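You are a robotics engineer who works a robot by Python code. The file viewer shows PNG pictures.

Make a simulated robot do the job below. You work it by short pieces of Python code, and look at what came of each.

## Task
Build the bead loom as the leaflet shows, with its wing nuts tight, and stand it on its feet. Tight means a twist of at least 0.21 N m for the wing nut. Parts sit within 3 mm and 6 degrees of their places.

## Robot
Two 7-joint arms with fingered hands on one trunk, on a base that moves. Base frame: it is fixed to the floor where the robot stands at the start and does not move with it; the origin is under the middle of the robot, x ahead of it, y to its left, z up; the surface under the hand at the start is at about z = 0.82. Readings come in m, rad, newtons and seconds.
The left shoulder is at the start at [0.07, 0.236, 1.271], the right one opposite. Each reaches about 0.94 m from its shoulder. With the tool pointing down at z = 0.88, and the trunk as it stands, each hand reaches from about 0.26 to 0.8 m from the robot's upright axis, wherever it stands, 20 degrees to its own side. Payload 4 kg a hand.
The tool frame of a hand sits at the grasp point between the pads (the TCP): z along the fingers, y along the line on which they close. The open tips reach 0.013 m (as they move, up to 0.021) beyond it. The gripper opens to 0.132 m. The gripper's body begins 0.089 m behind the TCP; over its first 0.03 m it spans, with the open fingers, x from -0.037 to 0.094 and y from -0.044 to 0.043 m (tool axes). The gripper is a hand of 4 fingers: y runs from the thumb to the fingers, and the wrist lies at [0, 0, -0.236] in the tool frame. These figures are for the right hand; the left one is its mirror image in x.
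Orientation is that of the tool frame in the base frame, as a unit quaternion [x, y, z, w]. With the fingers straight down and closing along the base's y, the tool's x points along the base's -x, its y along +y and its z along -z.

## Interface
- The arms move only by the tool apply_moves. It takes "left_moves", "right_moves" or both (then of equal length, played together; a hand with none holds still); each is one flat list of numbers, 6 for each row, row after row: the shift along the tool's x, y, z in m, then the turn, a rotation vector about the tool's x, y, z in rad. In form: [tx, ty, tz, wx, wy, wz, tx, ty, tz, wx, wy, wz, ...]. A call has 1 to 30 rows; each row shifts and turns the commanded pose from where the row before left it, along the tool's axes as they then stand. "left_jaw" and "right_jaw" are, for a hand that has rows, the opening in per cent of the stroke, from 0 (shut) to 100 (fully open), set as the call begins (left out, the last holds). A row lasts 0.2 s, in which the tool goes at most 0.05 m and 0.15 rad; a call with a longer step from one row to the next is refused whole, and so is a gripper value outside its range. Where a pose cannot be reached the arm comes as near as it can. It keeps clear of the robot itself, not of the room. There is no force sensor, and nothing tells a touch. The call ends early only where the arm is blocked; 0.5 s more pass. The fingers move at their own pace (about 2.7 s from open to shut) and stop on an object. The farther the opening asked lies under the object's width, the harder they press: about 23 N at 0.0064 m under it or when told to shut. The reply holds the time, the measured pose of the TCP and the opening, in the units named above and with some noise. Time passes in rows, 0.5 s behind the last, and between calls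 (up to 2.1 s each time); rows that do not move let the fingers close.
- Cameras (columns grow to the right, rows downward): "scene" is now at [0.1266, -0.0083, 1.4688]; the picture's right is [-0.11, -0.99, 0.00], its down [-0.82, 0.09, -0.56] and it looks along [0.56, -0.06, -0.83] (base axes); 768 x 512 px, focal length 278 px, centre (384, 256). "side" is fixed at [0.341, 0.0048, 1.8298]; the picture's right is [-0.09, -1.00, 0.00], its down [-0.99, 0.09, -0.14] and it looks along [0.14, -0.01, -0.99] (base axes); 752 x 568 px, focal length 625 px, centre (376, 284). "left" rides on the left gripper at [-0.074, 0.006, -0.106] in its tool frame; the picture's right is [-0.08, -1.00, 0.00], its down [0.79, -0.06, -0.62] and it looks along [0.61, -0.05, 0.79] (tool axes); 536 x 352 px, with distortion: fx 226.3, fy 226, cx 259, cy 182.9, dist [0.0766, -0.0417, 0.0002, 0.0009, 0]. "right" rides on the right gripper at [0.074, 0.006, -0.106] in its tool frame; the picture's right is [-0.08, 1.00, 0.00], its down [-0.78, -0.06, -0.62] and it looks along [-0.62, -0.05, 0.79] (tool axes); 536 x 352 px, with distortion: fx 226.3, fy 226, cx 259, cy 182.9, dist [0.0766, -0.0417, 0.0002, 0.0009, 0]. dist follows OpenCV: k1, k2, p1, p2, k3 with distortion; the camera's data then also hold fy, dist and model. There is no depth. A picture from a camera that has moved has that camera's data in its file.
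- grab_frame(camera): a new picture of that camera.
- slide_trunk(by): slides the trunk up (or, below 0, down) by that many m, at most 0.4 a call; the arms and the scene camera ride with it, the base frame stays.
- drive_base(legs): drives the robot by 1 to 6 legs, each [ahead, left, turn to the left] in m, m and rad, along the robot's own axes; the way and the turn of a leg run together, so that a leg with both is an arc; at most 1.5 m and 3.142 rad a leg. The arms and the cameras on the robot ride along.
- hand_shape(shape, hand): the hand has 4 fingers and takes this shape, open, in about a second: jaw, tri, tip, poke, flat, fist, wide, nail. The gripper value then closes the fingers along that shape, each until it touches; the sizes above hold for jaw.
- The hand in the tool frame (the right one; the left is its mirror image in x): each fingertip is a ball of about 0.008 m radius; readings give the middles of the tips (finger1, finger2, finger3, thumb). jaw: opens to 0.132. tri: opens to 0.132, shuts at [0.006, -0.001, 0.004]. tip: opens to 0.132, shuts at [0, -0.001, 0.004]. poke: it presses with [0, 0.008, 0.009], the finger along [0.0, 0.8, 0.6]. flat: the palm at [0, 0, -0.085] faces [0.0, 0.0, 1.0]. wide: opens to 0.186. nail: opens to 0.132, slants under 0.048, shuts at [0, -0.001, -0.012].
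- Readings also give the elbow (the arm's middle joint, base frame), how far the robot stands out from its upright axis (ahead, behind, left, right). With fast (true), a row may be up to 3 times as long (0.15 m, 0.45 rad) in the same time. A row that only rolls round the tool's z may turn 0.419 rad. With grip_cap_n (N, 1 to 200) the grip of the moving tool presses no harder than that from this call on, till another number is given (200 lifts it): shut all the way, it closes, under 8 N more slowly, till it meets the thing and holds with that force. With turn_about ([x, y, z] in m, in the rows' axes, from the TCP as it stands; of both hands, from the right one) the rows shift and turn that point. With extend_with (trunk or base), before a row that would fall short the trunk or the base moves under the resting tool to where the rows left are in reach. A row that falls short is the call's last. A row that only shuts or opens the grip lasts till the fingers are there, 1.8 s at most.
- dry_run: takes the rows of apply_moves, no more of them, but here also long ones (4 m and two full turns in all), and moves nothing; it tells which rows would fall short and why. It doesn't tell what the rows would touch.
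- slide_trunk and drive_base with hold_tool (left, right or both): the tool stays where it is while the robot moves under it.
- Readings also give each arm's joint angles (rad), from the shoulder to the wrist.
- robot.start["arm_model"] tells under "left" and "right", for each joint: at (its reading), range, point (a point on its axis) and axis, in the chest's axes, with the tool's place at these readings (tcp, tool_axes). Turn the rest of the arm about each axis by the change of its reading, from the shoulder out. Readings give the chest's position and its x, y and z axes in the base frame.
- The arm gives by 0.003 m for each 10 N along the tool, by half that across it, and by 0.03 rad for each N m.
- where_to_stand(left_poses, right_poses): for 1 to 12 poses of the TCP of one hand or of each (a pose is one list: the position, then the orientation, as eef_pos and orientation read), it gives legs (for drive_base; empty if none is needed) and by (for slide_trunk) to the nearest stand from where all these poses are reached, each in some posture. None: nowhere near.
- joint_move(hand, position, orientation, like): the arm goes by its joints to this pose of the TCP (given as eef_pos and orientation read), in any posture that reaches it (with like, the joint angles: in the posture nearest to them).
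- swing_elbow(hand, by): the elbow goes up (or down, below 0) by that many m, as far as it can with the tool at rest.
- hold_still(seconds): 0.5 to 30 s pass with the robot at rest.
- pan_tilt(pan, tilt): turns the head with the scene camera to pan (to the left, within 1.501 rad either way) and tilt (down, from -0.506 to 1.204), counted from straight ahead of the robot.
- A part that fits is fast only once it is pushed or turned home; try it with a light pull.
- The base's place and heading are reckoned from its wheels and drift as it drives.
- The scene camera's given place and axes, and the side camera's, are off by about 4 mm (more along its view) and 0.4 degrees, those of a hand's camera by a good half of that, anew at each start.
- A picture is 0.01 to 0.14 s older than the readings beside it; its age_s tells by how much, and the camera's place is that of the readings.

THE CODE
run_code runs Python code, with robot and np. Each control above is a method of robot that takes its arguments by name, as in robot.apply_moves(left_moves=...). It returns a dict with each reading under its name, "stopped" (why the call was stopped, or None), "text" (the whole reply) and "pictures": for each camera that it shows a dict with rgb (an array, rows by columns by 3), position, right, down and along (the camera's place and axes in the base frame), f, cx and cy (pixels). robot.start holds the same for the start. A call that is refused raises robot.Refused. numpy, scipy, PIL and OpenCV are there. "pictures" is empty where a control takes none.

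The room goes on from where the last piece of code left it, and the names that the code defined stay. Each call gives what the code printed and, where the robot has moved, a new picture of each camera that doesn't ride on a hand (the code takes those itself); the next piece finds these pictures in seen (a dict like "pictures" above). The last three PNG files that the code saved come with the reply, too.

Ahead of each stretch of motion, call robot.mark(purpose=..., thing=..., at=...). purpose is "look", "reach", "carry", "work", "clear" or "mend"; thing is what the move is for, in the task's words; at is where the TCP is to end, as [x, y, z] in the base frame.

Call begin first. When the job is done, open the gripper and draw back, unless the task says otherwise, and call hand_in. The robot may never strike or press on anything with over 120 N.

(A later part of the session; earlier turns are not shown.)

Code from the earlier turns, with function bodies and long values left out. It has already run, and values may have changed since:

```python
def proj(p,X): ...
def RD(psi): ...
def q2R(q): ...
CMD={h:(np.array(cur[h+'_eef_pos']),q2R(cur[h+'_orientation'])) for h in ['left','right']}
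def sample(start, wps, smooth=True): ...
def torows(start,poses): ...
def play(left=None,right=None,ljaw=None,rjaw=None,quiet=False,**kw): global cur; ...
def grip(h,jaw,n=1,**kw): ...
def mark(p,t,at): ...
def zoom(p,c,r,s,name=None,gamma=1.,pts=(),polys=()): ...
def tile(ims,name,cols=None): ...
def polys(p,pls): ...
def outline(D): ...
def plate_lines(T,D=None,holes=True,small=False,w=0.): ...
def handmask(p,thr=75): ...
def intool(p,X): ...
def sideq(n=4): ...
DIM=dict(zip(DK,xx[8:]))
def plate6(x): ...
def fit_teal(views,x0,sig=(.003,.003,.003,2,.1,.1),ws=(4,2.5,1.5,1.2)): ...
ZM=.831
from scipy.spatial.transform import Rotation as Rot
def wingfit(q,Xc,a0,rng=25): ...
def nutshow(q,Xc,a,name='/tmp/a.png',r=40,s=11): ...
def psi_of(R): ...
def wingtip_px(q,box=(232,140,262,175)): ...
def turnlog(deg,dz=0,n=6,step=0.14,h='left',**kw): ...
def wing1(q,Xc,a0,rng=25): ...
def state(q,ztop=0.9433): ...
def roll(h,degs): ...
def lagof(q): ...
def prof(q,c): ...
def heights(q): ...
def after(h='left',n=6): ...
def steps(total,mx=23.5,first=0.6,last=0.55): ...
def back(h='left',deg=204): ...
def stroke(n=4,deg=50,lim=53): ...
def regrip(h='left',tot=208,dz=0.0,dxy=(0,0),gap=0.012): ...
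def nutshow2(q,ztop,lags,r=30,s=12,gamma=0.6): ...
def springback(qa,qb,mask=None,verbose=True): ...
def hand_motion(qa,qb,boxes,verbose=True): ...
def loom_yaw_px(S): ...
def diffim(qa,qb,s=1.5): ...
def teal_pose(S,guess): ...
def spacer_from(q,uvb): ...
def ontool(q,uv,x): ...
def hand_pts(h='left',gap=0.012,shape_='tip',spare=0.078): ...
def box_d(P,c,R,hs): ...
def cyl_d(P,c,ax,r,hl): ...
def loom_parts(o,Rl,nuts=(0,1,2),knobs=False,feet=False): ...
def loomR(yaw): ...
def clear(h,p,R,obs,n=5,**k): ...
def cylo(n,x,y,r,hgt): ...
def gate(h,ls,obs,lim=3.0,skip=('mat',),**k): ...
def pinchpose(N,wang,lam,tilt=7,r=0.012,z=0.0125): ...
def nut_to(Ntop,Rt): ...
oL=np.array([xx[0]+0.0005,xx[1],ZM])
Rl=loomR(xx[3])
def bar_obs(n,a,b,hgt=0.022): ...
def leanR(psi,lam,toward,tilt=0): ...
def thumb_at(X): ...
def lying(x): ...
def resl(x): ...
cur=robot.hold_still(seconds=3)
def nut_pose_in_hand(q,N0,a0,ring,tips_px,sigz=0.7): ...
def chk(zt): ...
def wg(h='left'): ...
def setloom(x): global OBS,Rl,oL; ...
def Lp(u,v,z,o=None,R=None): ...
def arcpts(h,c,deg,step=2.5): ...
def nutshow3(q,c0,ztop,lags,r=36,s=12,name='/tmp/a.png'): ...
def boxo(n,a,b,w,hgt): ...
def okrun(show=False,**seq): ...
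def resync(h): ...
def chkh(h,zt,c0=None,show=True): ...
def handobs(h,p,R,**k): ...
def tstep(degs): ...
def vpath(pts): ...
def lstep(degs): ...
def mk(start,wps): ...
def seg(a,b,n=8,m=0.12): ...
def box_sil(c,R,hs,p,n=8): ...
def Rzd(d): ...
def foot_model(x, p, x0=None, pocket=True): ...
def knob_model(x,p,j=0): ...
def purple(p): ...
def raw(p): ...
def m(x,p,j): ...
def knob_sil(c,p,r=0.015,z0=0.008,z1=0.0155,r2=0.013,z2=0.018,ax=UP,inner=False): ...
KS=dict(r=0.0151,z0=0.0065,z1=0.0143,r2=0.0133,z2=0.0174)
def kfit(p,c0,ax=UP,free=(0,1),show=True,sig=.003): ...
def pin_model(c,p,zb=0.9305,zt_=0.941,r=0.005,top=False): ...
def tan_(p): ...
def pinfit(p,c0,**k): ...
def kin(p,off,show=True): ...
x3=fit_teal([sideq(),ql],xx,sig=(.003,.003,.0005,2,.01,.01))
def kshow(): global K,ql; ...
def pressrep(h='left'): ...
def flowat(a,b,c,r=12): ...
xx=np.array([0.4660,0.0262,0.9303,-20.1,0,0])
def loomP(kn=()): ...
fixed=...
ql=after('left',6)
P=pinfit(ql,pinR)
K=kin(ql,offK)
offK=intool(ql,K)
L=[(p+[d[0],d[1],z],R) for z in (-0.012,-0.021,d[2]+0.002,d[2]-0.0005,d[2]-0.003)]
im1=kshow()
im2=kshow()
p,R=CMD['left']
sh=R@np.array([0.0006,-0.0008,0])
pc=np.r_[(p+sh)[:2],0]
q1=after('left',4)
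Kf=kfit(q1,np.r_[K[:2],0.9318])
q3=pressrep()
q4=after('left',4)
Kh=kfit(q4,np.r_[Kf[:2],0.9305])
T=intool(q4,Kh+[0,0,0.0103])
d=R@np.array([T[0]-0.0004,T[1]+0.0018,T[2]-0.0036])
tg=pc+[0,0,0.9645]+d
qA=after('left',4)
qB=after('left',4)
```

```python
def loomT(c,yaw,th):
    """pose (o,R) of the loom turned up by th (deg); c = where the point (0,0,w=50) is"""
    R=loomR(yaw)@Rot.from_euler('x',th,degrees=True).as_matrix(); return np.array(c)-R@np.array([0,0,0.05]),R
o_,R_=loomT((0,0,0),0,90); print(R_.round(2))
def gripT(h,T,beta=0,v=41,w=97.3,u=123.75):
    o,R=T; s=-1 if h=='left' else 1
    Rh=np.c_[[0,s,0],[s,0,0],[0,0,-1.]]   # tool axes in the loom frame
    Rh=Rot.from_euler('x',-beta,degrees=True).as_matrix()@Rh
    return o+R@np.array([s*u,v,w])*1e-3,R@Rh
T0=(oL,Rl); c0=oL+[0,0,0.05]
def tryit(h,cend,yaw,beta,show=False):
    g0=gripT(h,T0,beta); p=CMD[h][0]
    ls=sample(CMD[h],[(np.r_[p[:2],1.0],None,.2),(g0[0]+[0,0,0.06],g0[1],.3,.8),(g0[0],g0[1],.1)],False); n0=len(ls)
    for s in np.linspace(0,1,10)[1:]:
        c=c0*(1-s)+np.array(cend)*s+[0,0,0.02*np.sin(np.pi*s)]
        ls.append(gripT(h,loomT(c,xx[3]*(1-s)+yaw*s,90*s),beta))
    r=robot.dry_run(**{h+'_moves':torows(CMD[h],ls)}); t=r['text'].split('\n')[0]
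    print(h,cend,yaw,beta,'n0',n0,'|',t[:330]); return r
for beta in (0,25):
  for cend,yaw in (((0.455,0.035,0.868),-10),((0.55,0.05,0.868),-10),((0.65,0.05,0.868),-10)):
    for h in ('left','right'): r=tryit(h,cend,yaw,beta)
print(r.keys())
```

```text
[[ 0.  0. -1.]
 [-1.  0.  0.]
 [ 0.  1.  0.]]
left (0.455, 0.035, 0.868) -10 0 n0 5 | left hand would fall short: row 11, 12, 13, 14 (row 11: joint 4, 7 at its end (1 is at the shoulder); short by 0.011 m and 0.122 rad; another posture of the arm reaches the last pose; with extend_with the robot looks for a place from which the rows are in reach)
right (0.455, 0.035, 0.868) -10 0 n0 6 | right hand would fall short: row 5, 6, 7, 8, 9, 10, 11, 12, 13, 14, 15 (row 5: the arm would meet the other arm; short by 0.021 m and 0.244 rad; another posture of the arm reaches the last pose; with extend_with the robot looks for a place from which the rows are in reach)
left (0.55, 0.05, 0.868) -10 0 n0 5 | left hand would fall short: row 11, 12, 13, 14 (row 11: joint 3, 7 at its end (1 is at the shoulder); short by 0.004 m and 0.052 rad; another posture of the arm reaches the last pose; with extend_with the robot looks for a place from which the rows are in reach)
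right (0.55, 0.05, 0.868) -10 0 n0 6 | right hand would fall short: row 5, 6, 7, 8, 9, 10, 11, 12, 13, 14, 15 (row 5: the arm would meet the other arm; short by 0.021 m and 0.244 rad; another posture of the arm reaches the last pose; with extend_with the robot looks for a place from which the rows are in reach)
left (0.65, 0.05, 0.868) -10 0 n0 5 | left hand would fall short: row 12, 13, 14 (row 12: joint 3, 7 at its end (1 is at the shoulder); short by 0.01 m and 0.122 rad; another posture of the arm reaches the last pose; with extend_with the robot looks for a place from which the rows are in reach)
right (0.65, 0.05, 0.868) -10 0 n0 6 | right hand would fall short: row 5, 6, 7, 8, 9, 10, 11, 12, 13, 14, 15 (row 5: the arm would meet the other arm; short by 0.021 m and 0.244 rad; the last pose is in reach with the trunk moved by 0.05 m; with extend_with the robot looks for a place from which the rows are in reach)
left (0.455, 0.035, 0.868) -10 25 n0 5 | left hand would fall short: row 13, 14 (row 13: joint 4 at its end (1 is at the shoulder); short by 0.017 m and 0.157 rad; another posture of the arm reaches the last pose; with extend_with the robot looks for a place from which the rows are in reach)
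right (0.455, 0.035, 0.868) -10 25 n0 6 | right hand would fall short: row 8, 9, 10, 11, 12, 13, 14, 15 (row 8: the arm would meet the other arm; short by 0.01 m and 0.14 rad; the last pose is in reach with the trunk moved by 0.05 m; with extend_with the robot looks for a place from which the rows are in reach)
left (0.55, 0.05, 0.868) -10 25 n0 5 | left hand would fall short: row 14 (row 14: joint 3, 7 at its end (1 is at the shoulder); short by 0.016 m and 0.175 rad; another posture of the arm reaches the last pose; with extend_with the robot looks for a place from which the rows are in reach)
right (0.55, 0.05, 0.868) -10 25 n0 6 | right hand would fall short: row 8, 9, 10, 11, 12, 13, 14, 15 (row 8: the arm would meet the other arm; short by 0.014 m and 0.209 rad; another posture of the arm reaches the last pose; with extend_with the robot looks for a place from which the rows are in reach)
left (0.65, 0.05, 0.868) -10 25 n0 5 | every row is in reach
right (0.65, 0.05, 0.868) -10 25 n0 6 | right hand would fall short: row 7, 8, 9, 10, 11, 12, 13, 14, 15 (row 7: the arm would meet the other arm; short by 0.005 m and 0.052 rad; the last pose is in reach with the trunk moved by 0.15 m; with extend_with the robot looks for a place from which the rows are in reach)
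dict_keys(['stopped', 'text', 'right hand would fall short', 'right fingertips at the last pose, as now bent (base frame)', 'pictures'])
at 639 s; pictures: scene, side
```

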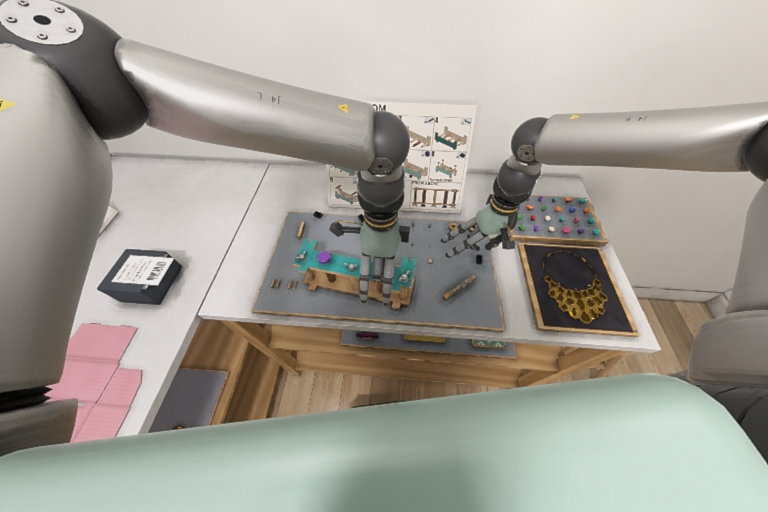

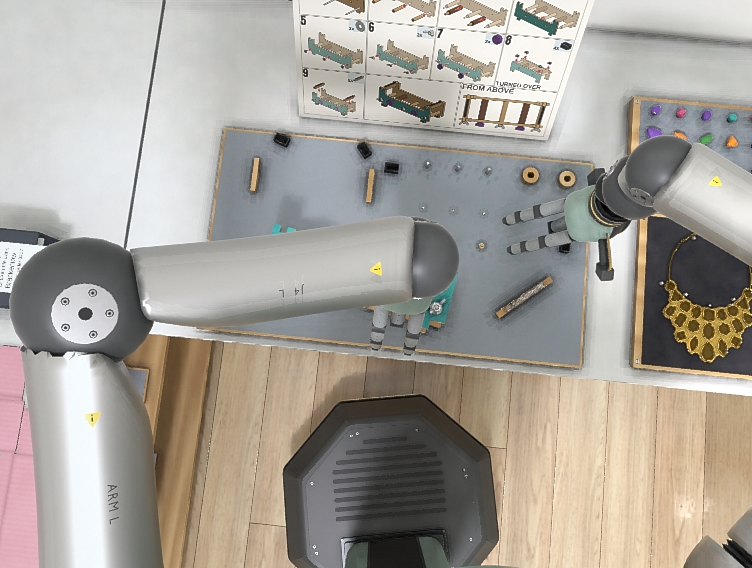

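```python
AM={h:{k:np.array(v) for k,v in robot.start['arm_model'][h].items()} for h in ('left','right')}
def FK(h,q,dz=0.,full=False):
    a=AM[h]; R=np.eye(3); t=np.zeros(3); pts=[]; axs=[]
    for i in range(7):
        ax=R@a['axis'][i]; ax=ax/np.linalg.norm(ax); pt=R@a['point'][i]+t; pts.append(pt); axs.append(ax)
        Ri=Rot.from_rotvec(ax*(q[i]-a['at'][i])).as_matrix(); t=Ri@(t-pt)+pt; R=Ri@R
    C=np.array(cur['chest axes']).T; c=np.array(cur['chest position'])+[0,0,dz]
    p=c+C@(R@a['tcp']+t); Rt=C@R@a['tool_axes'].T
    if full: return p,Rt,c+np.array(pts)@C.T,np.array(axs)@C.T
    return p,Rt
for h in AM:
    p,R_,pts,axs=FK(h,cur[h+'_joint angles'],full=True); print(p,cur[h+'_eef_pos'],np.abs(R_-q2R(cur[h+'_orientation'])).max(),pts[3],cur[h+'_elbow'],AM[h]['range'].round(2).tolist())
def IK(h,p,R,q0,dz=0.,lim=True,it=60,qref=None,wn=0.0):
    q=np.array(q0,float); rg=AM[h]['range']
    for k in range(it):
        pp,Rr,pts,axs=FK(h,q,dz,True); e=np.r_[p-pp,0.3*Rot.from_matrix(R@Rr.T).as_rotvec()]
        J=np.vstack([np.cross(axs,pp-pts).T,0.3*axs.T]); 
        Ji=J.T@np.linalg.inv(J@J.T+1e-5*np.eye(6)); dq=Ji@e
        if qref is not None: dq+=(np.eye(7)-Ji@J)@(qref-q)*wn
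        q=q+dq*min(1,0.3/np.abs(dq).max())
        if lim: q=np.clip(q,rg[:,0]+.01,rg[:,1]-.01)
        if np.linalg.norm(e)<1e-5 and (qref is None or k>20): break
    return q,np.linalg.norm(e)
def family(h,p,R,q0,dz=0.):
    """self-motion curve through the solution near q0 (limits ignored)"""
    q,e=IK(h,p,R,q0,dz,lim=False); out=[]
    for s in (1,-1):
        qq=q.copy(); prev=None; cu=[]
        for k in range(45):
            pp,Rr,pts,axs=FK(h,qq,dz,True); J=np.vstack([np.cross(axs,pp-pts).T,0.3*axs.T]); n=np.linalg.svd(J)[2][-1]
            n=n*s if prev is None else n*np.sign(n@prev); prev=n
            qq,e=IK(h,p,R,qq+0.1*n,dz,lim=False,it=6); cu.append(qq)
        out=cu[::-1]+[q] if s==1 else out+cu
    return np.array(out)
def margin(h,Q): rg=AM[h]['range']; return np.minimum(Q-rg[:,0],rg[:,1]-Q)
def study(h,cend,yaw,beta,dz=0,ss=(0,.33,.67,1)):
    q=np.array(cur[h+'_joint angles']); g0=gripT(h,T0,beta)
    for w in sample((FK(h,q)),[(g0[0],g0[1],.1,.3)],False): q,e=IK(h,w[0],w[1],q,dz,lim=False)
    for s in np.linspace(0,1,10):
        c=c0*(1-s)+np.array(cend)*s; g=gripT(h,loomT(c,xx[3]*(1-s)+yaw*s,90*s),beta); q,e=IK(h,g[0],g[1],q,dz,lim=False)
        if min(abs(s-np.array(ss)))<.02:
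            F=family(h,g[0],g[1],q,dz); M=margin(h,F); ok=M.min(1)>0.02; ez=np.array([FK(h,f,dz,True)[2][3] for f in F]); b=np.argmax(M.min(1))
            print('  ',h,'s %.2f'%s,'ok',ok.sum(),'elbow z range',(ez[ok,2].min().round(2),ez[ok,2].max().round(2)) if ok.any() else None,'best',F[b].round(2),'m',M[b].min().round(2),'elb',ez[b].round(2)); q=F[b]
for cend in ((0.455,0.035,0.868),(0.65,0.05,0.868)):
    for beta in (0,25):
        print(cend,beta)
        for h in ('left','right'): study(h,cend,-10,beta)
```

```text
[ 0.444  -0.0397  0.9522] [0.4483, -0.0395, 0.951] 0.002646015691929719 [0.4048 0.2177 1.3682] [0.4037, 0.2171, 1.3683] [[-1.15, 2.97], [-0.4, 2.57], [-2.57, 2.57], [0.03, 2.51], [-1.47, 1.47], [-2.01, 2.01], [-3.0, 3.0]]
[ 0.5267 -0.3215  0.8774] [0.5308, -0.3208, 0.8763] 0.003141943431595521 [ 0.3217 -0.4755  1.3118] [0.321, -0.475, 1.3118] [[-1.15, 2.97], [-0.4, 2.57], [-2.57, 2.57], [0.03, 2.51], [-1.47, 1.47], [-2.01, 2.01], [-3.0, 3.0]]
(0.455, 0.035, 0.868) 0
   left s 0.00 ok 14 elbow z range (np.float64(1.29), np.float64(1.42)) best [ 1.89  0.38 -2.14  1.66 -1.1   0.25 -2.24] m 0.37 elb [0.39 0.34 1.36]
   left s 0.33 ok 19 elbow z range (np.float64(1.18), np.float64(1.41)) best [ 1.52  0.83 -1.71  2.23 -1.18 -0.59 -2.14] m 0.28 elb [0.33 0.47 1.25]
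   left s 0.67 ok 0 elbow z range None best [ 1.49  0.5  -2.89  2.41  1.83 -1.05 -4.06] m -1.06 elb [0.37 0.39 1.21]
   left s 1.00 ok 0 elbow z range None best [ 0.66  0.72 -2.27  2.05  1.82 -0.26 -4.32] m -1.32 elb [0.22 0.44 1.04]
   right s 0.00 ok 15 elbow z range (np.float64(1.28), np.float64(1.45)) best [ 1.94  0.39 -2.14  1.97 -1.06  0.16 -1.27] m 0.41 elb [ 0.39 -0.34  1.37]
   right s 0.33 ok 13 elbow z range (np.float64(1.37), np.float64(1.49)) best [ 2.04  0.02 -2.21  2.3  -1.21 -0.36 -0.66] m 0.22 elb [ 0.39 -0.22  1.41]
   right s 0.67 ok 0 elbow z range None best [ 1.79 -0.69 -2.47  2.28 -1.76 -0.43  0.29] m -0.29 elb [ 0.32 -0.    1.3 ]
   right s 1.00 ok 0 elbow z range None best [ 1.01 -0.94 -3.25  1.83 -2.12 -0.23  0.58] m -0.68 elb [0.23 0.04 1.13]
(0.455, 0.035, 0.868) 25
   left s 0.00 ok 4 elbow z range (np.float64(1.32), np.float64(1.34)) best [ 1.8  -0.06 -2.45  1.   -1.35  0.92 -2.65] m 0.12 elb [0.41 0.19 1.32]
   left s 0.33 ok 14 elbow z range (np.float64(1.28), np.float64(1.44)) best [ 1.95  0.52 -2.15  1.92 -1.06  0.1  -2.07] m 0.41 elb [0.37 0.38 1.37]
   left s 0.67 ok 18 elbow z range (np.float64(1.18), np.float64(1.39)) best [ 1.26  0.9  -1.5   2.4  -1.33 -0.83 -2.02] m 0.11 elb [0.3  0.49 1.2 ]
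   left s 1.00 ok 0 elbow z range None best [ 0.95  0.74 -2.43  2.39  1.83 -0.76 -4.47] m -1.47 elb [0.28 0.45 1.1 ]
   right s 0.00 ok 14 elbow z range (np.float64(1.27), np.float64(1.4)) best [ 1.86  0.37 -2.19  1.61 -1.04  0.68 -1.56] m 0.37 elb [ 0.4  -0.34  1.35]
   right s 0.33 ok 15 elbow z range (np.float64(1.3), np.float64(1.48)) best [ 1.98  0.35 -2.13  2.1  -1.07  0.06 -1.17] m 0.4 elb [ 0.38 -0.33  1.39]
   right s 0.67 ok 7 elbow z range (np.float64(1.37), np.float64(1.45)) best [ 2.03 -0.17 -2.23  2.37 -1.29 -0.44 -0.42] m 0.14 elb [ 0.38 -0.15  1.4 ]
   right s 1.00 ok 0 elbow z range None best [ 1.55 -0.82 -2.66  2.22 -1.9  -0.41  0.46] m -0.44 elb [0.3  0.03 1.24]
(0.65, 0.05, 0.868) 0
   left s 0.00 ok 14 elbow z range (np.float64(1.29), np.float64(1.42)) best [ 1.89  0.38 -2.14  1.66 -1.1   0.25 -2.24] m 0.37 elb [0.39 0.34 1.36]
   left s 0.33 ok 22 elbow z range (np.float64(1.15), np.float64(1.4)) best [ 1.69  0.77 -1.91  2.03 -0.97 -0.45 -2.28] m 0.49 elb [0.34 0.45 1.29]
   left s 0.67 ok 1 elbow z range (np.float64(1.29), np.float64(1.29)) best [ 1.74  0.8  -2.54  2.13  0.34 -0.93 -2.94] m 0.03 elb [0.33 0.47 1.29]
   left s 1.00 ok 0 elbow z range None best [ 1.31  0.32 -2.92  1.57  1.84 -1.02 -3.61] m -0.61 elb [0.38 0.34 1.16]
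   right s 0.00 ok 15 elbow z range (np.float64(1.28), np.float64(1.45)) best [ 1.94  0.39 -2.14  1.97 -1.06  0.16 -1.27] m 0.41 elb [ 0.39 -0.34  1.37]
   right s 0.33 ok 12 elbow z range (np.float64(1.33), np.float64(1.47)) best [ 2.02  0.09 -2.25  2.1  -1.13 -0.32 -0.92] m 0.32 elb [ 0.39 -0.24  1.4 ]
   right s 0.67 ok 0 elbow z range None best [ 1.9  -0.42 -2.51  2.   -1.44 -0.64 -0.32] m -0.01 elb [ 0.37 -0.08  1.35]
   right s 1.00 ok 0 elbow z range None best [ 1.34 -0.62 -2.99  1.43 -1.92 -0.8   0.08] m -0.45 elb [ 0.34 -0.03  1.17]
(0.65, 0.05, 0.868) 25
   left s 0.00 ok 4 elbow z range (np.float64(1.32), np.float64(1.34)) best [ 1.8  -0.06 -2.45  1.   -1.35  0.92 -2.65] m 0.12 elb [0.41 0.19 1.32]
   left s 0.33 ok 15 elbow z range (np.float64(1.28), np.float64(1.43)) best [ 1.89  0.46 -2.13  1.66 -1.08  0.18 -2.25] m 0.38 elb [0.38 0.36 1.36]
   left s 0.67 ok 26 elbow z range (np.float64(1.09), np.float64(1.39)) best [ 1.52  0.84 -1.76  2.   -0.94 -0.58 -2.38] m 0.52 elb [0.32 0.47 1.25]
   left s 1.00 ok 0 elbow z range None best [ 1.65  0.7  -2.61  1.99  0.62 -0.95 -3.03] m -0.05 elb [0.35 0.44 1.26]
   right s 0.00 ok 14 elbow z range (np.float64(1.27), np.float64(1.4)) best [ 1.86  0.37 -2.19  1.61 -1.04  0.68 -1.56] m 0.37 elb [ 0.4  -0.34  1.35]
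   right s 0.33 ok 15 elbow z range (np.float64(1.29), np.float64(1.46)) best [ 1.97  0.3  -2.17  1.87 -1.04  0.15 -1.33] m 0.4 elb [ 0.39 -0.31  1.39]
   right s 0.67 ok 12 elbow z range (np.float64(1.31), np.float64(1.45)) best [ 1.96  0.06 -2.26  2.   -1.14 -0.42 -1.01] m 0.31 elb [ 0.4  -0.23  1.38]
   right s 1.00 ok 0 elbow z range None best [ 1.76 -0.38 -2.58  1.82 -1.45 -0.81 -0.43] m -0.02 elb [ 0.39 -0.09  1.3 ]
at 639 s; pictures: none, as the robot has not moved
```

```python
def loom_pts():
    P=[]
    for w in (0,10,90,100):
        O=np.array(outline(DIM))
        for i in range(len(O)):
            a,b=O[i],O[(i+1)%len(O)]; n=max(2,int(np.linalg.norm(a-b)/0.005))
            P+=[np.r_[a+(b-a)*s,w*1e-3] for s in np.linspace(0,1,n)]
    for u in np.arange(-0.14,0.141,0.005):
        for v in np.arange(-0.018,0.06,0.005):
            if v<0.03 or abs(u)>0.1075: P.append((u,v,0))
    return np.array(P)
LPT=loom_pts(); print(DIM,len(LPT))
PV=np.array([0,0.045,0.094]); ED=np.array([0,-0.032,0.0])
def poseE(e,yaw,th):
    R=loomR(yaw)@Rot.from_euler('x',th,degrees=True).as_matrix(); return np.array(e)-R@ED,R
def handU(h,T,yaw,pitch,tilt=.045,pv=None):
    o,R=T; s=-1 if h=='left' else 1; pv=PV if pv is None else pv
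    Rh=loomR(yaw)@Rot.from_euler('x',pitch,degrees=True).as_matrix()@np.c_[[0,s,0],[s,0,0],[0,0,-1.]]@Rot.from_rotvec([-tilt,0,0]).as_matrix()
    return o+R@(pv+[s*0.12375,0,0])-Rh@np.array([0,-0.0015,0.0042]),Rh
def planU(x,e1=(0.499,0.028),yaw1=-10.,p0=-10.,p1=35.):
    e0=np.r_[x[:2],ZM]+loomR(x[3])@ED; y0=x[3]; e1=np.r_[e1,ZM]
    # (tilt, share of the carry, lift of the edge, hand pitch)
    K=[(0,0,0,p0),(2,0,0,p0+2),(6,0,0,p0+6),(11,0,0,p0+11),(16,0,0,p0+16),(21,.04,0,p0+21),(26,.13,.001,p0+26),(31,.27,.004,p0+31),(35,.43,.008,p0+35),(39,.6,.010,p0+39),(42,.76,.010,p0+42),(44,.9,.008,p1-1),(45,.98,.004,p1),(46,1,0,p1)]
    K+=[(t,1,0,p1) for t in (50,55,60,65,70,75,80,84,87,89,90)]
    out=[]
    for th,s,dz,pi in K:
        yw=y0+(yaw1-y0)*s; T=poseE(e0+(e1-e0)*s+[0,0,dz],yw,th); out.append((T,yw,pi,th))
    return out
U=planU(xx); bars=[o for o in fixed if o[0].startswith(('bar','rail'))]
for T,yw,pi,th in U[::2]:
    P_=T[0]+LPT@T[1].T; pv=T[0]+T[1]@PV; R2_=loomR(yw)@Rot.from_euler('x',max(0,th-8),degrees=True).as_matrix(); P2=pv+(LPT-PV)@R2_.T
    print(th,pv.round(3),min((round(f(P_).min()*1e3,1),n) for n,f in bars),min((round(f(P2).min()*1e3,1),n) for n,f in bars),[clear(h,*handU(h,T,yw,pi),[o for o in loom_parts(T[0],T[1],knobs=True) if o[0]!='teal post']+fixed,1,gap=0.032,spare=0.078)[0][:2] for h in ('left','right')])
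def approachU(h,x,up=0.03):
    return handU(h,(np.r_[x[:2],ZM],loomR(x[3])),x[3],-10.)
gl,gr=approachU('left',xx),approachU('right',xx)
p,R=CMD['left']
La=sample(CMD['left'],[(np.r_[p[:2],0.985],None,.05),(gl[0]+[0,0,0.05],gl[1],.1,.4),(gl[0],gl[1],.1)],False)
Ra=sample(CMD['right'],[(np.array([0.52,-0.30,0.96]),RD(20),.1,.4),(np.array([0.5,-0.22,0.99]),RD(100),.1,.5),(gr[0]+[0,0,0.05],gr[1],.1,.4),(gr[0],gr[1],.1)],False)
n=max(len(La),len(Ra)); La+=[La[-1]]*(n-len(La)); Ra+=[Ra[-1]]*(n-len(Ra))
Us=U[2::2]; print(n,len(Us))
print(okrun(True,left=La+[handU('left',T,yw,pi) for T,yw,pi,th in Us],right=Ra+[handU('right',T,yw,pi) for T,yw,pi,th in Us]))
```

```text
{'L': np.float64(0.13953228724614306), 'b': np.float64(0.01783010129981482), 't1': np.float64(0.10099209135950447), 't2': np.float64(0.1188811982901685), 'th': np.float64(0.01403651885783076), 'c': np.float64(0.030007934049293337), 'p': np.float64(0.10750156094275852), 'H': np.float64(0.05986958179734702), 'n1': np.float64(0.11811797219882798), 'n2': np.float64(0.1287406476489504), 'nd': np.float64(0.00994421873695754), 'rod': np.float64(0.12214755488523014), 'ru': np.float64(0.06788347390875314), 'rv': np.float64(0.008049635721159226), 'rr': np.float64(0.005028526375208899), 'hr': np.float64(0.003170209064715365)} 1314
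0 [0.508 0.011 0.925] (np.float64(16.2), 'rail4') (np.float64(16.2), 'rail4') [(np.float64(6.1), 'teal'), (np.float64(6.1), 'teal')]
6 [0.499 0.014 0.933] (np.float64(16.1), 'rail4') (np.float64(14.6), 'rail4') [(np.float64(6.1), 'teal'), (np.float64(6.1), 'teal')]
16 [0.481 0.021 0.943] (np.float64(16.1), 'rail4') (np.float64(14.3), 'rail4') [(np.float64(6.1), 'teal'), (np.float64(6.1), 'teal')]
26 [0.471 0.027 0.95 ] (np.float64(15.0), 'rail4') (np.float64(13.6), 'rail4') [(np.float64(6.1), 'teal'), (np.float64(6.1), 'teal')]
35 [0.472 0.031 0.96 ] (np.float64(19.6), 'rail4') (np.float64(16.1), 'rail4') [(np.float64(6.1), 'teal'), (np.float64(6.1), 'teal')]
42 [0.478 0.031 0.962] (np.float64(20.1), 'bar1') (np.float64(17.8), 'rail4') [(np.float64(6.1), 'teal'), (np.float64(6.1), 'teal')]
45 [0.486 0.03  0.956] (np.float64(6.8), 'bar1') (np.float64(12.1), 'bar1') [(np.float64(6.1), 'teal'), (np.float64(6.1), 'teal')]
50 [0.477 0.032 0.95 ] (np.float64(5.6), 'bar1') (np.float64(10.8), 'bar1') [(np.float64(6.1), 'teal'), (np.float64(6.1), 'teal')]
60 [0.457 0.035 0.945] (np.float64(11.5), 'bar1') (np.float64(13.8), 'rail4') [(np.float64(6.0), 'teal'), (np.float64(6.0), 'teal')]
70 [0.438 0.039 0.936] (np.float64(16.7), 'bar1') (np.float64(11.7), 'rail4') [(np.float64(6.0), 'teal'), (np.float64(6.0), 'teal')]
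80 [0.421 0.042 0.923] (np.float64(20.1), 'rail4') (np.float64(10.5), 'rail4') [(np.float64(5.9), 'teal'), (np.float64(5.9), 'teal')]
87 [0.411 0.044 0.913] (np.float64(18.4), 'rail4') (np.float64(10.3), 'rail4') [(np.float64(5.9), 'teal'), (np.float64(5.9), 'teal')]
90 [0.406 0.044 0.908] (np.float64(17.6), 'rail4') (np.float64(10.2), 'rail4') [(np.float64(5.8), 'teal'), (np.float64(5.8), 'teal')]
8 12
every row is in reach
left fingertips at the last pose, as now bent (base frame): [[0.458, 0.243, 0.924], [0.431, 0.188, 0.907], [0.421, 0.249, 0.897], [0.425, 0.146, 0.906]]
right fingertips at the last pose, as now bent (base frame): [[0.375, -0.179, 0.937], [0.383, -0.094, 0.907], [0.337, -0.175, 0.912], [0.387, -0.063, 0.908]]
True
at 639 s; pictures: scene, side
```

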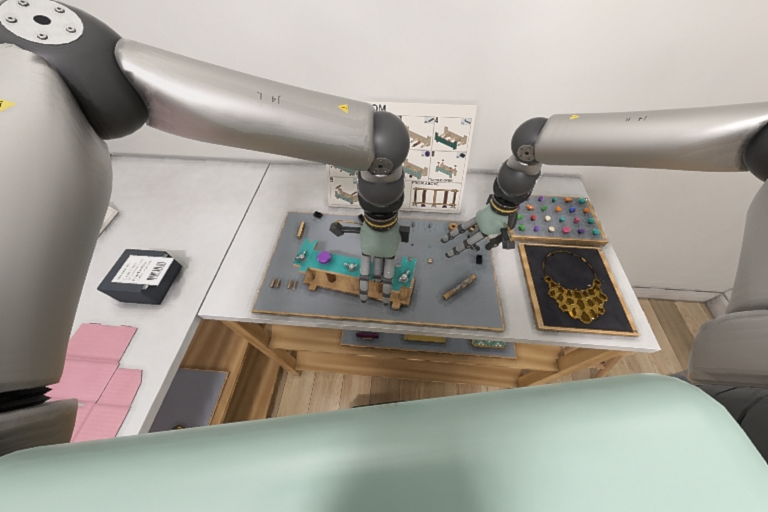

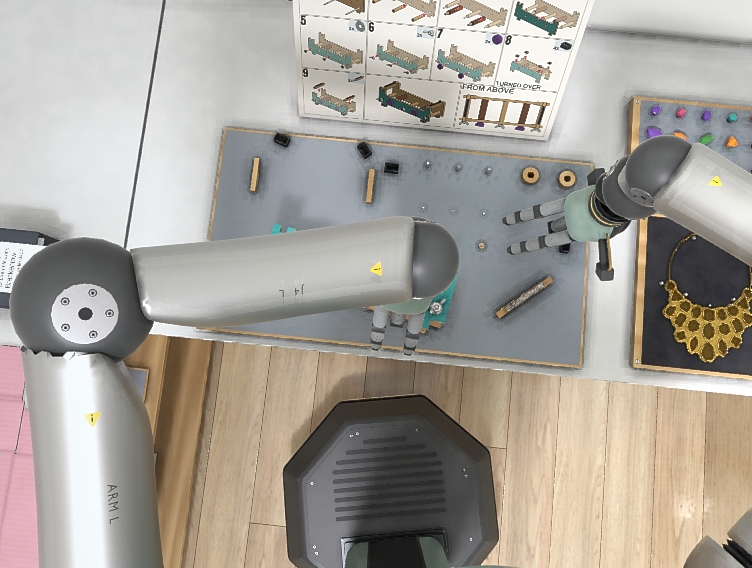

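```python
LP=loomP((-68,68)); fixed=[o for o in fixed if o[0]!='knob2']
mark('clear','knob',tg+[0,0,0.03])
play(left=[(tg+[0,0,z],R) for z in (0.0035,0.001,0)],quiet=True)
La=[(tg,R),(tg,R),(tg+[0,0,0.004],R)]
La+=mk(La[-1],[(tg+[0,0,0.035],None,.02),(gl[0]+[0.0,0,0.055],gl[1],.04,.14),(gl[0]+[0,0,0.024],gl[1],.02)])
Ra=mk(CMD['right'],[(np.array([0.528,-0.315,0.93]),RD(25),.03,.14),(np.array([0.51,-0.25,0.985]),RD(100),.04,.145),(gr[0]+[0,-0.01,0.055],gr[1],.04,.145),(gr[0]+[0,0,0.024],gr[1],.02)])
n=max(len(La),len(Ra)); print(len(La),len(Ra)); La+=[La[-1]]*(n-len(La)); Ra+=[Ra[-1]]*(n-len(Ra))
cl=[clear('left',p,R_,LP+fixed[1:],1,gap=0.046,spare=0.1)[0][0] for p,R_ in La]; cr=[clear('right',p,R_,LP+fixed[1:],1,gap=0.046,spare=0.1)[0][0] for p,R_ in Ra]
hh=[clear('left',*a,[handobs('right',*b,gap=0.046,spare=0.1)],1,gap=0.046,spare=0.1)[0][0] for a,b in zip(La,Ra)]
print(min(cl[3:]),min(cr),min(hh)); assert min(cl[3:])>4 and min(cr)>8 and min(hh)>20
assert okrun(False,left=La,right=Ra)
mark('reach','loom',gl[0])
play(left=La,right=Ra,ljaw=0.046,rjaw=0.046,grip_cap_n=200)
ql=after('left',5); q=after('right',5); S=sideq()
x3=fit_teal([S,ql,q],xx,sig=(.003,.003,.0005,2,.01,.01))
tile([zoom(p_,(260,150),63,6,None,gamma=0.8,polys=polys(p_,plate_lines(plate6(x3),small=True))) for p_ in (ql,q)],'/tmp/a.png')
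```

```text
20 25
11.4 13.8 105.8
left t=645.5 pos [0.553  0.1288 0.9525] err mm [ 1.1  0.9 -0.7] rot mrad [0.3 4.2 1.5] open 0.045 q [1.951, 0.197, -2.253, 1.468, -1.169, 0.534, -2.307]
right t=645.5 pos [ 0.4656 -0.1062  0.9547] err mm [-0.4  0.8  1.5] rot mrad [-0.7 -3.3  1.8] open 0.0446 q [1.972, 0.379, -2.145, 1.841, -1.086, 0.426, -1.384]
  psi cmd -20.5 rot err [0.5 4.5 1.1] pos err [-0.4  1.3 -1.1] tips [ -0.4  31.5   5.2   0.8 -31.3   4.6]
  psi cmd -199.7 rot err [-1.4 -1.7  2.9] pos err [0.2 0.3 0.9] tips [  0.   30.    6.1  -0.9 -33.2   3.7]
efit [  0.4641   0.0255   0.9301 -20.1583  -0.0014  -0.0018] sd [ 0.06  0.04  0.07 35.69  1.67  0.82] rms px 0.34
at 646 s; pictures: scene, side, a.png
```

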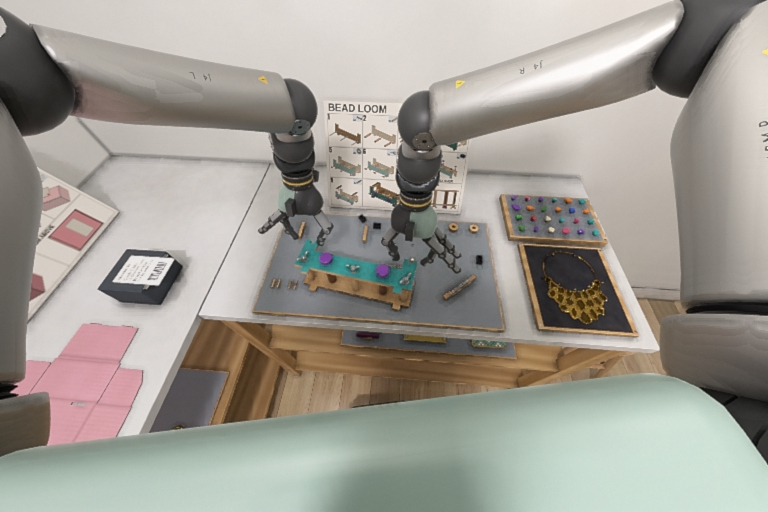

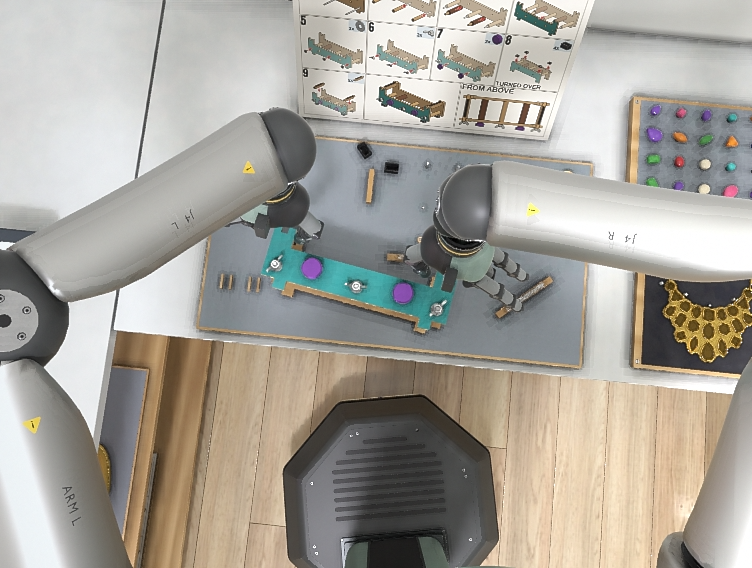

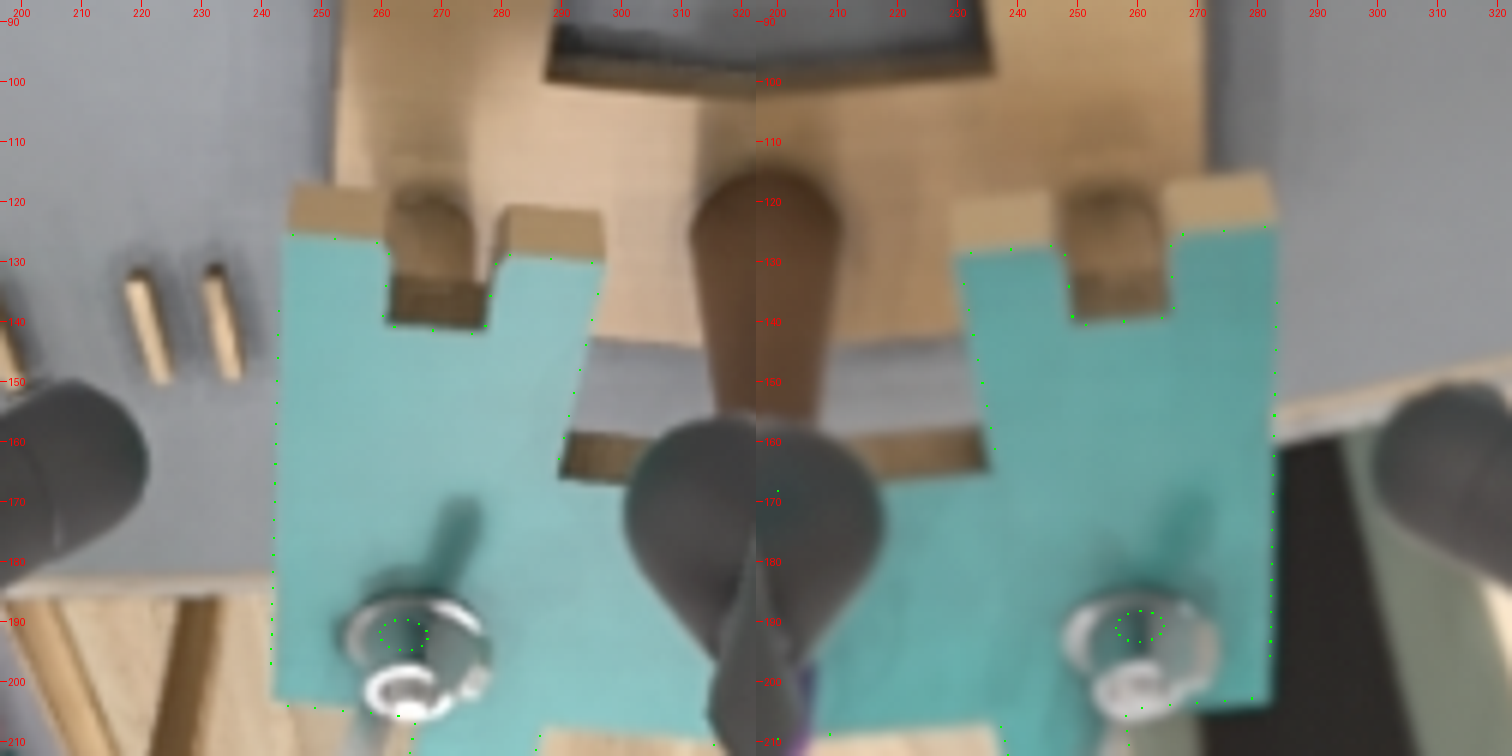

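```python
tgU={}
for h,p_ in (('left',ql),('right',q)):
    xh=fit_teal([p_],x3,sig=(.003,.003,.0003,.3,.003,.003)); T=(np.r_[xh[:2],xh[2]-0.1],loomR(xh[3]))
    g=handU(h,T,x3[3],-10.,pv=np.array([0,0.0445,0.0938])); b=p_['tool'][0]-p_['cmd'][0]
    tgU[h]=(g[0]-b*0.8,g[1]); print(h,((tgU[h][0]-CMD[h][0])*1e3).round(1))
La=sample(CMD['left'],[(tgU['left'][0]+[0,0,0.012],tgU['left'][1],.012),(tgU['left'][0],None,.007)],False)
Ra=sample(CMD['right'],[(tgU['right'][0]+[0,0,0.012],tgU['right'][1],.012),(tgU['right'][0],None,.007)],False)
assert okrun(False,left=La,right=Ra) if len(La)==len(Ra) else False
play(left=La,right=Ra,ljaw=0.042,rjaw=0.042,quiet=True)
def postrep(x,th=0):
    global ql,q
    ql=after('left',4); q=after('right',4); ims=[]
    for h,p_,s in (('left',ql,-1),('right',q,1)):
        xh=fit_teal([p_],x,sig=(.003,.003,.003,1,.02,.02)); o,R_=plate6(xh); tp=p_['tool'][0]+p_['tips'][[1,3]]@p_['tool'][1].T
        print(h,'tips in plate frame (u,v,depth)',((tp-o)@R_*1e3).round(1).tolist())
        ims.append(zoom(p_,(260,165),63,6,None,gamma=0.8,polys=polys(p_,plate_lines(plate6(xh),small=True))))
    tile(ims,'/tmp/a.png')
postrep(x3)
```

```text
efit [  0.4642   0.0252   0.9299 -20.0676   0.0019  -0.0024] sd [ 0.22  0.1   0.2  65.96  2.27  1.15] rms px 0.23
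left [ -2.   -1.8 -24.4]
efit [  0.4646   0.0256   0.9313 -19.9506  -0.0079  -0.0045] sd [ 0.2   0.11  0.18 73.44  2.88  1.39] rms px 0.28
right [ -1.7  -0.6 -24.6]
  psi cmd -20.6 rot err [1.8 5.  2.4] pos err [-0.2  0.5 -1.4] tips [  0.1  28.9   4.5  -0.3 -31.    4.2]
  psi cmd -199.7 rot err [-0.7 -1.2  3.9] pos err [0.1 0.5 0.7] tips [  0.   28.7   4.8   0.1 -31.6   2.7]
efit [  0.465    0.0249   0.9301 -20.0608   0.0008  -0.001 ] sd [ 0.21  0.1   0.17 67.66  2.06  1.08] rms px 0.21
left tips in plate frame (u,v,depth) [[-153.6, 44.0, -5.7], [-93.8, 44.0, -8.2]]
efit [  0.4662   0.0258   0.9328 -20.7422   0.0155   0.0144] sd [ 0.23  0.11  0.17 77.88  2.35  1.22] rms px 0.23
right tips in plate frame (u,v,depth) [[153.9, 45.0, -5.5], [93.5, 44.2, -6.9]]
at 647 s; pictures: scene, side, a.png
```

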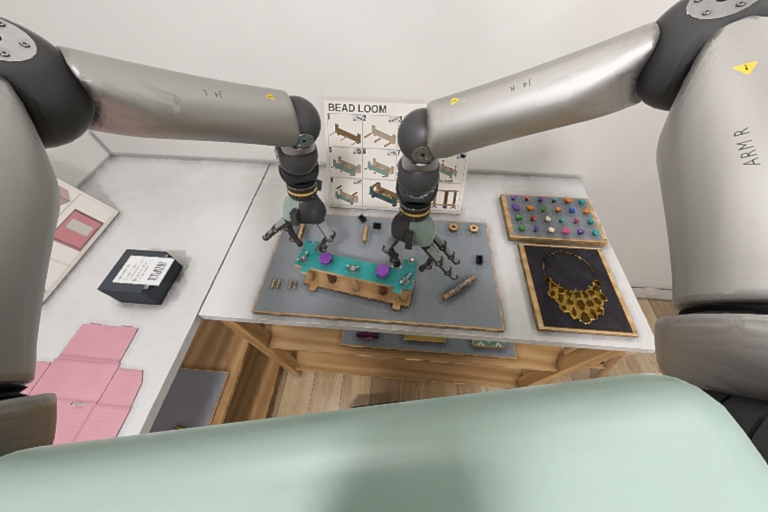

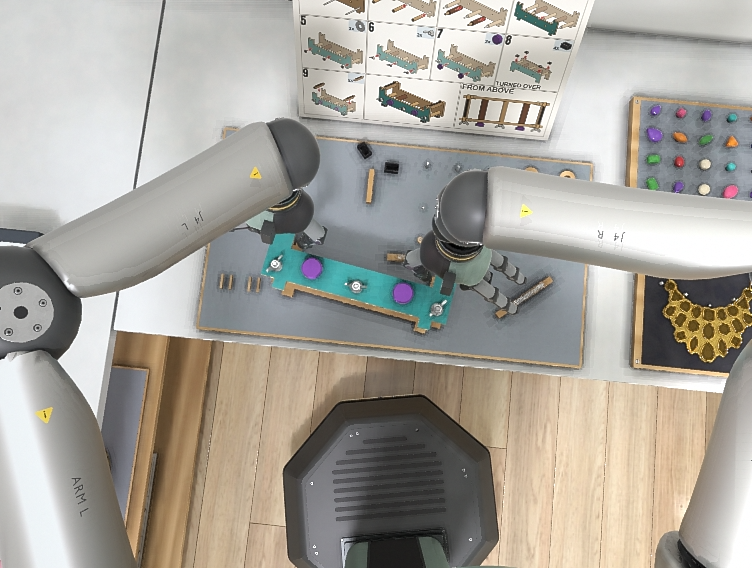

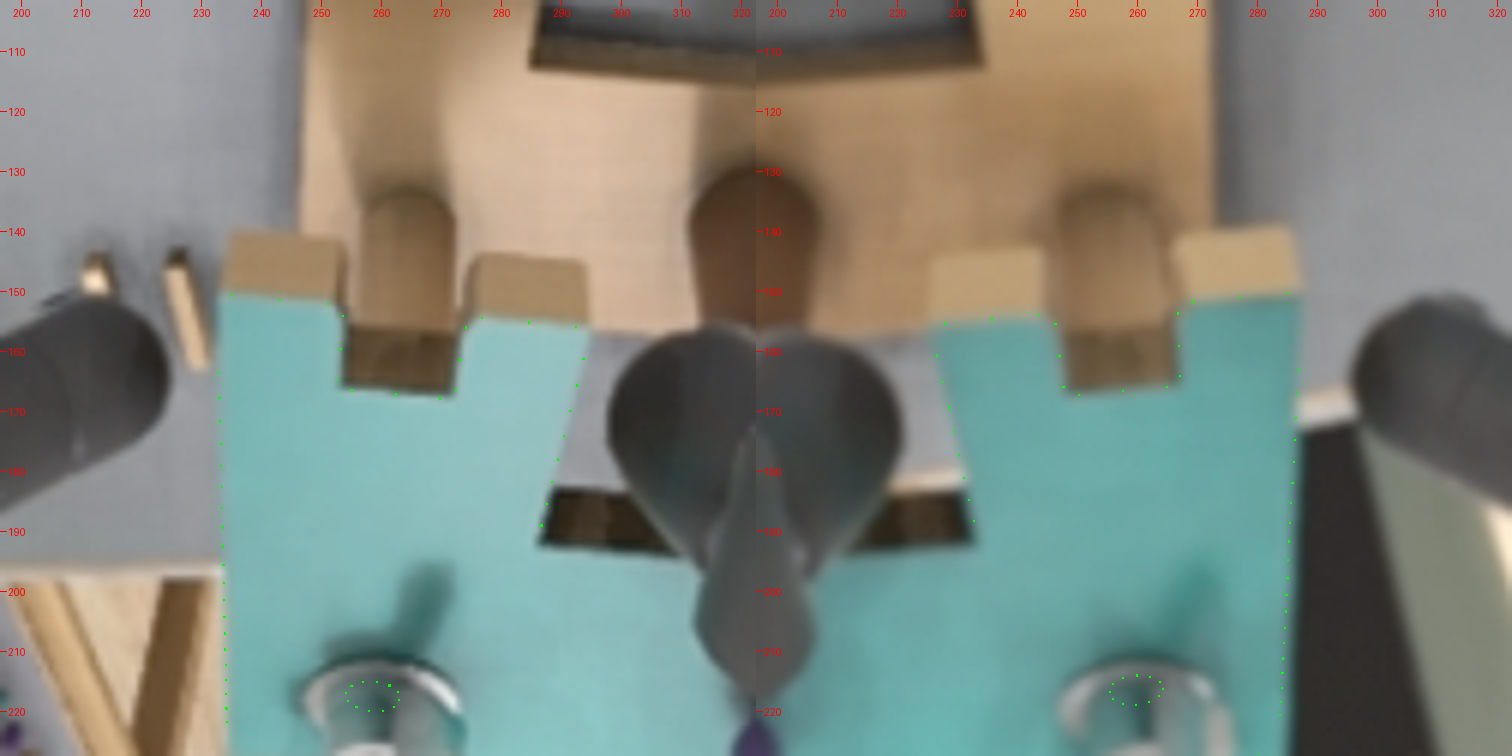

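```python
play(left=[CMD['left']],right=[CMD['right']],ljaw=0,rjaw=0,grip_cap_n=9)
postrep(x3)
```

```text
left t=648.1 pos [0.5468 0.126  0.9305] err mm [-3.2 -0.1  1.7] rot mrad [0.4 4.2 2.5] open 0.0188 q [1.908, 0.19, -2.26, 1.459, -1.145, 0.501, -2.295]
right t=648.1 pos [ 0.4628 -0.1062  0.9319] err mm [-1.5  1.4  3.3] rot mrad [-0.7 -3.3  2.8] open 0.018 q [1.927, 0.374, -2.161, 1.829, -1.063, 0.386, -1.386]
  psi cmd -20.6 rot err [-0.   4.6  0.8] pos err [-2.5  0.1  2. ] tips [ -0.1  21.2   6.4  -0.7 -21.8   4.6]
  psi cmd -199.7 rot err [-0.6 -2.7  3. ] pos err [-0.5  0.9  2.2] tips [  0.1  19.    5.9  -0.4 -22.3   4.5]
efit [  0.4609   0.0263   0.928  -20.6403  -0.0152   0.0054] sd [ 0.22  0.1   0.16 73.76  2.6   1.16] rms px 0.26
left tips in plate frame (u,v,depth) [[-145.4, 44.7, -2.7], [-102.4, 45.7, -2.6]]
efit [  0.4648   0.0257   0.9293 -20.6675  -0.0181   0.0052] sd [  0.28   0.16   0.21 105.34   3.37   1.82] rms px 0.19
right tips in plate frame (u,v,depth) [[143.5, 45.4, -2.0], [102.2, 44.3, -2.5]]
at 648 s; pictures: scene, side, a.png
```

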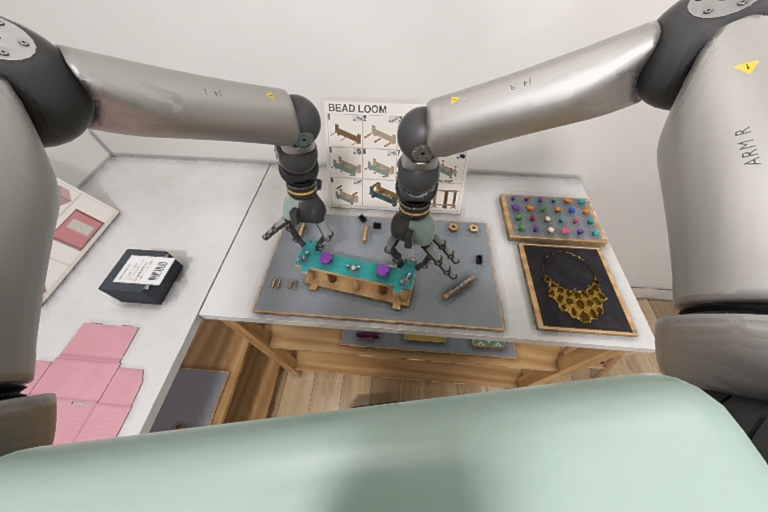

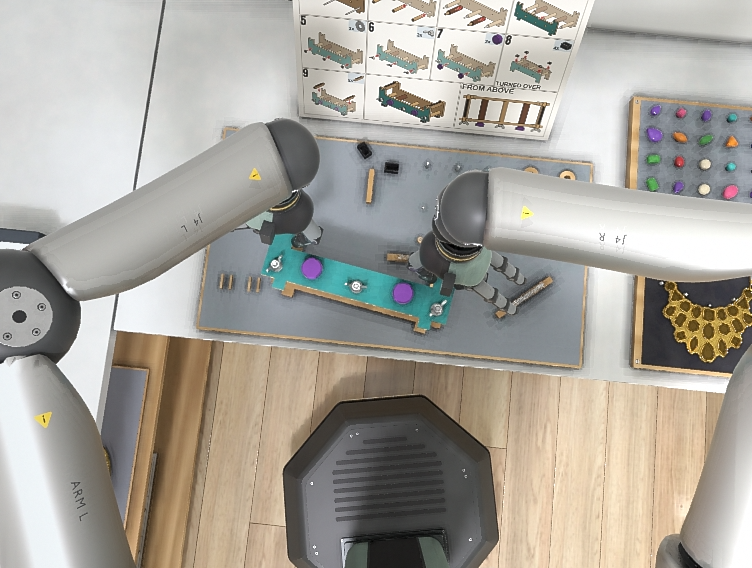

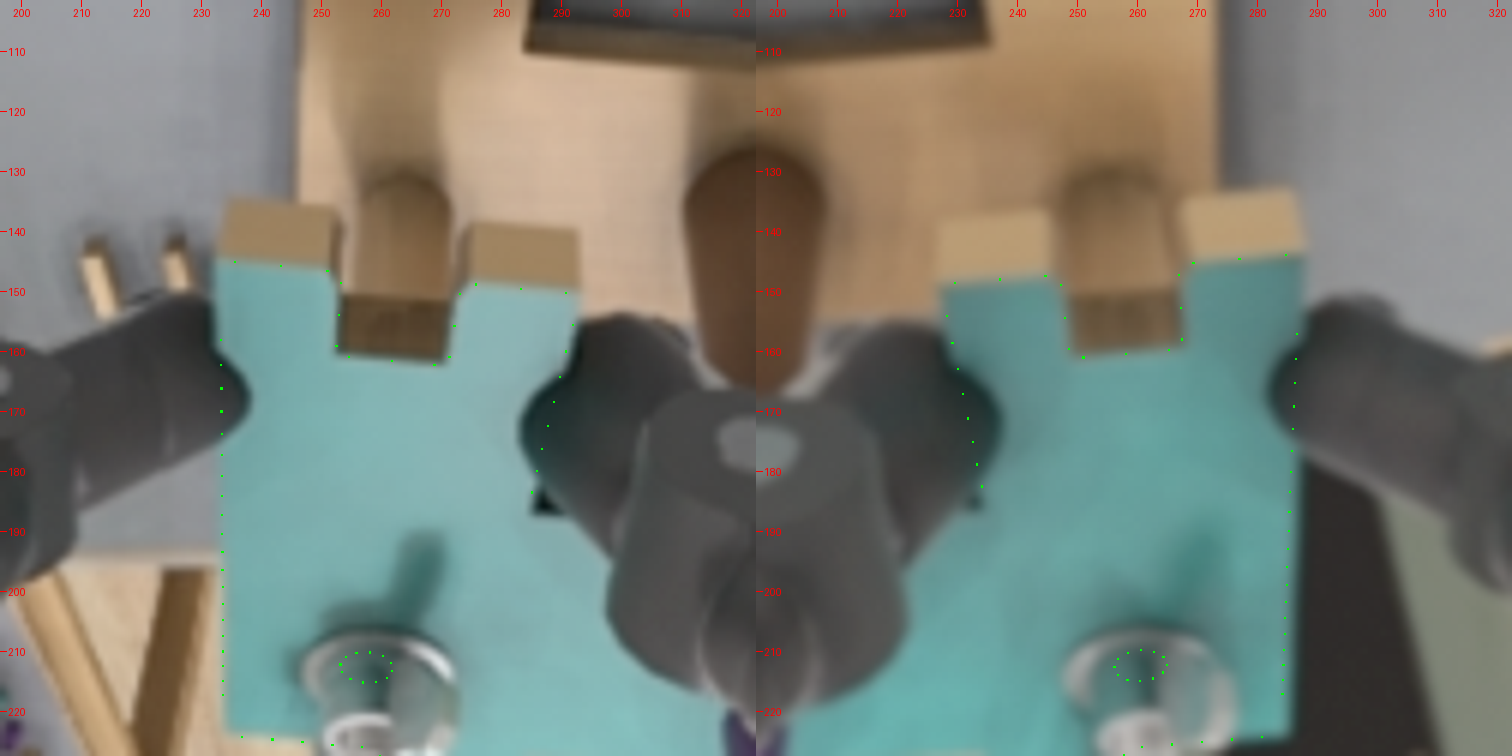

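```python
mark('mend','loom',CMD['left'][0]-[0,0,0.004])
(pl,Rl0),(pr,Rr)=CMD['left'],CMD['right']
dl=Rl0[:,2]; dr=Rr[:,2]
play(left=[(pl,Rl0),(pl,Rl0),(pl+dl*0.002,Rl0),(pl+dl*0.0042,Rl0)],right=[(pr,Rr),(pr,Rr),(pr+dr*0.002,Rr),(pr+dr*0.0048,Rr)],ljaw=0.039,rjaw=0.039,quiet=True)
postrep(x3)
```

```text
psi cmd -20.6 rot err [1.2 6.3 2.8] pos err [-0.2  0.4 -0.5] tips [  0.   26.1   5.5   0.3 -28.4   3.9]
  psi cmd -199.7 rot err [-1.  -1.2  2.4] pos err [-0.4  0.1  0.8] tips [ -0.4  28.5   5.9  -0.2 -28.5   3.9]
efit [  0.4655   0.0252   0.9306 -19.8861   0.0018  -0.0034] sd [ 0.2   0.09  0.14 64.26  1.83  0.92] rms px 0.22
left tips in plate frame (u,v,depth) [[-150.5, 43.3, -10.3], [-96.0, 42.8, -11.2]]
efit [  0.4661   0.0263   0.9327 -20.6984   0.0015   0.009 ] sd [ 0.17  0.12  0.13 84.92  2.21  1.35] rms px 0.24
right tips in plate frame (u,v,depth) [[154.9, 43.6, -11.2], [97.9, 43.0, -12.3]]
at 650 s; pictures: scene, side, a.png
```

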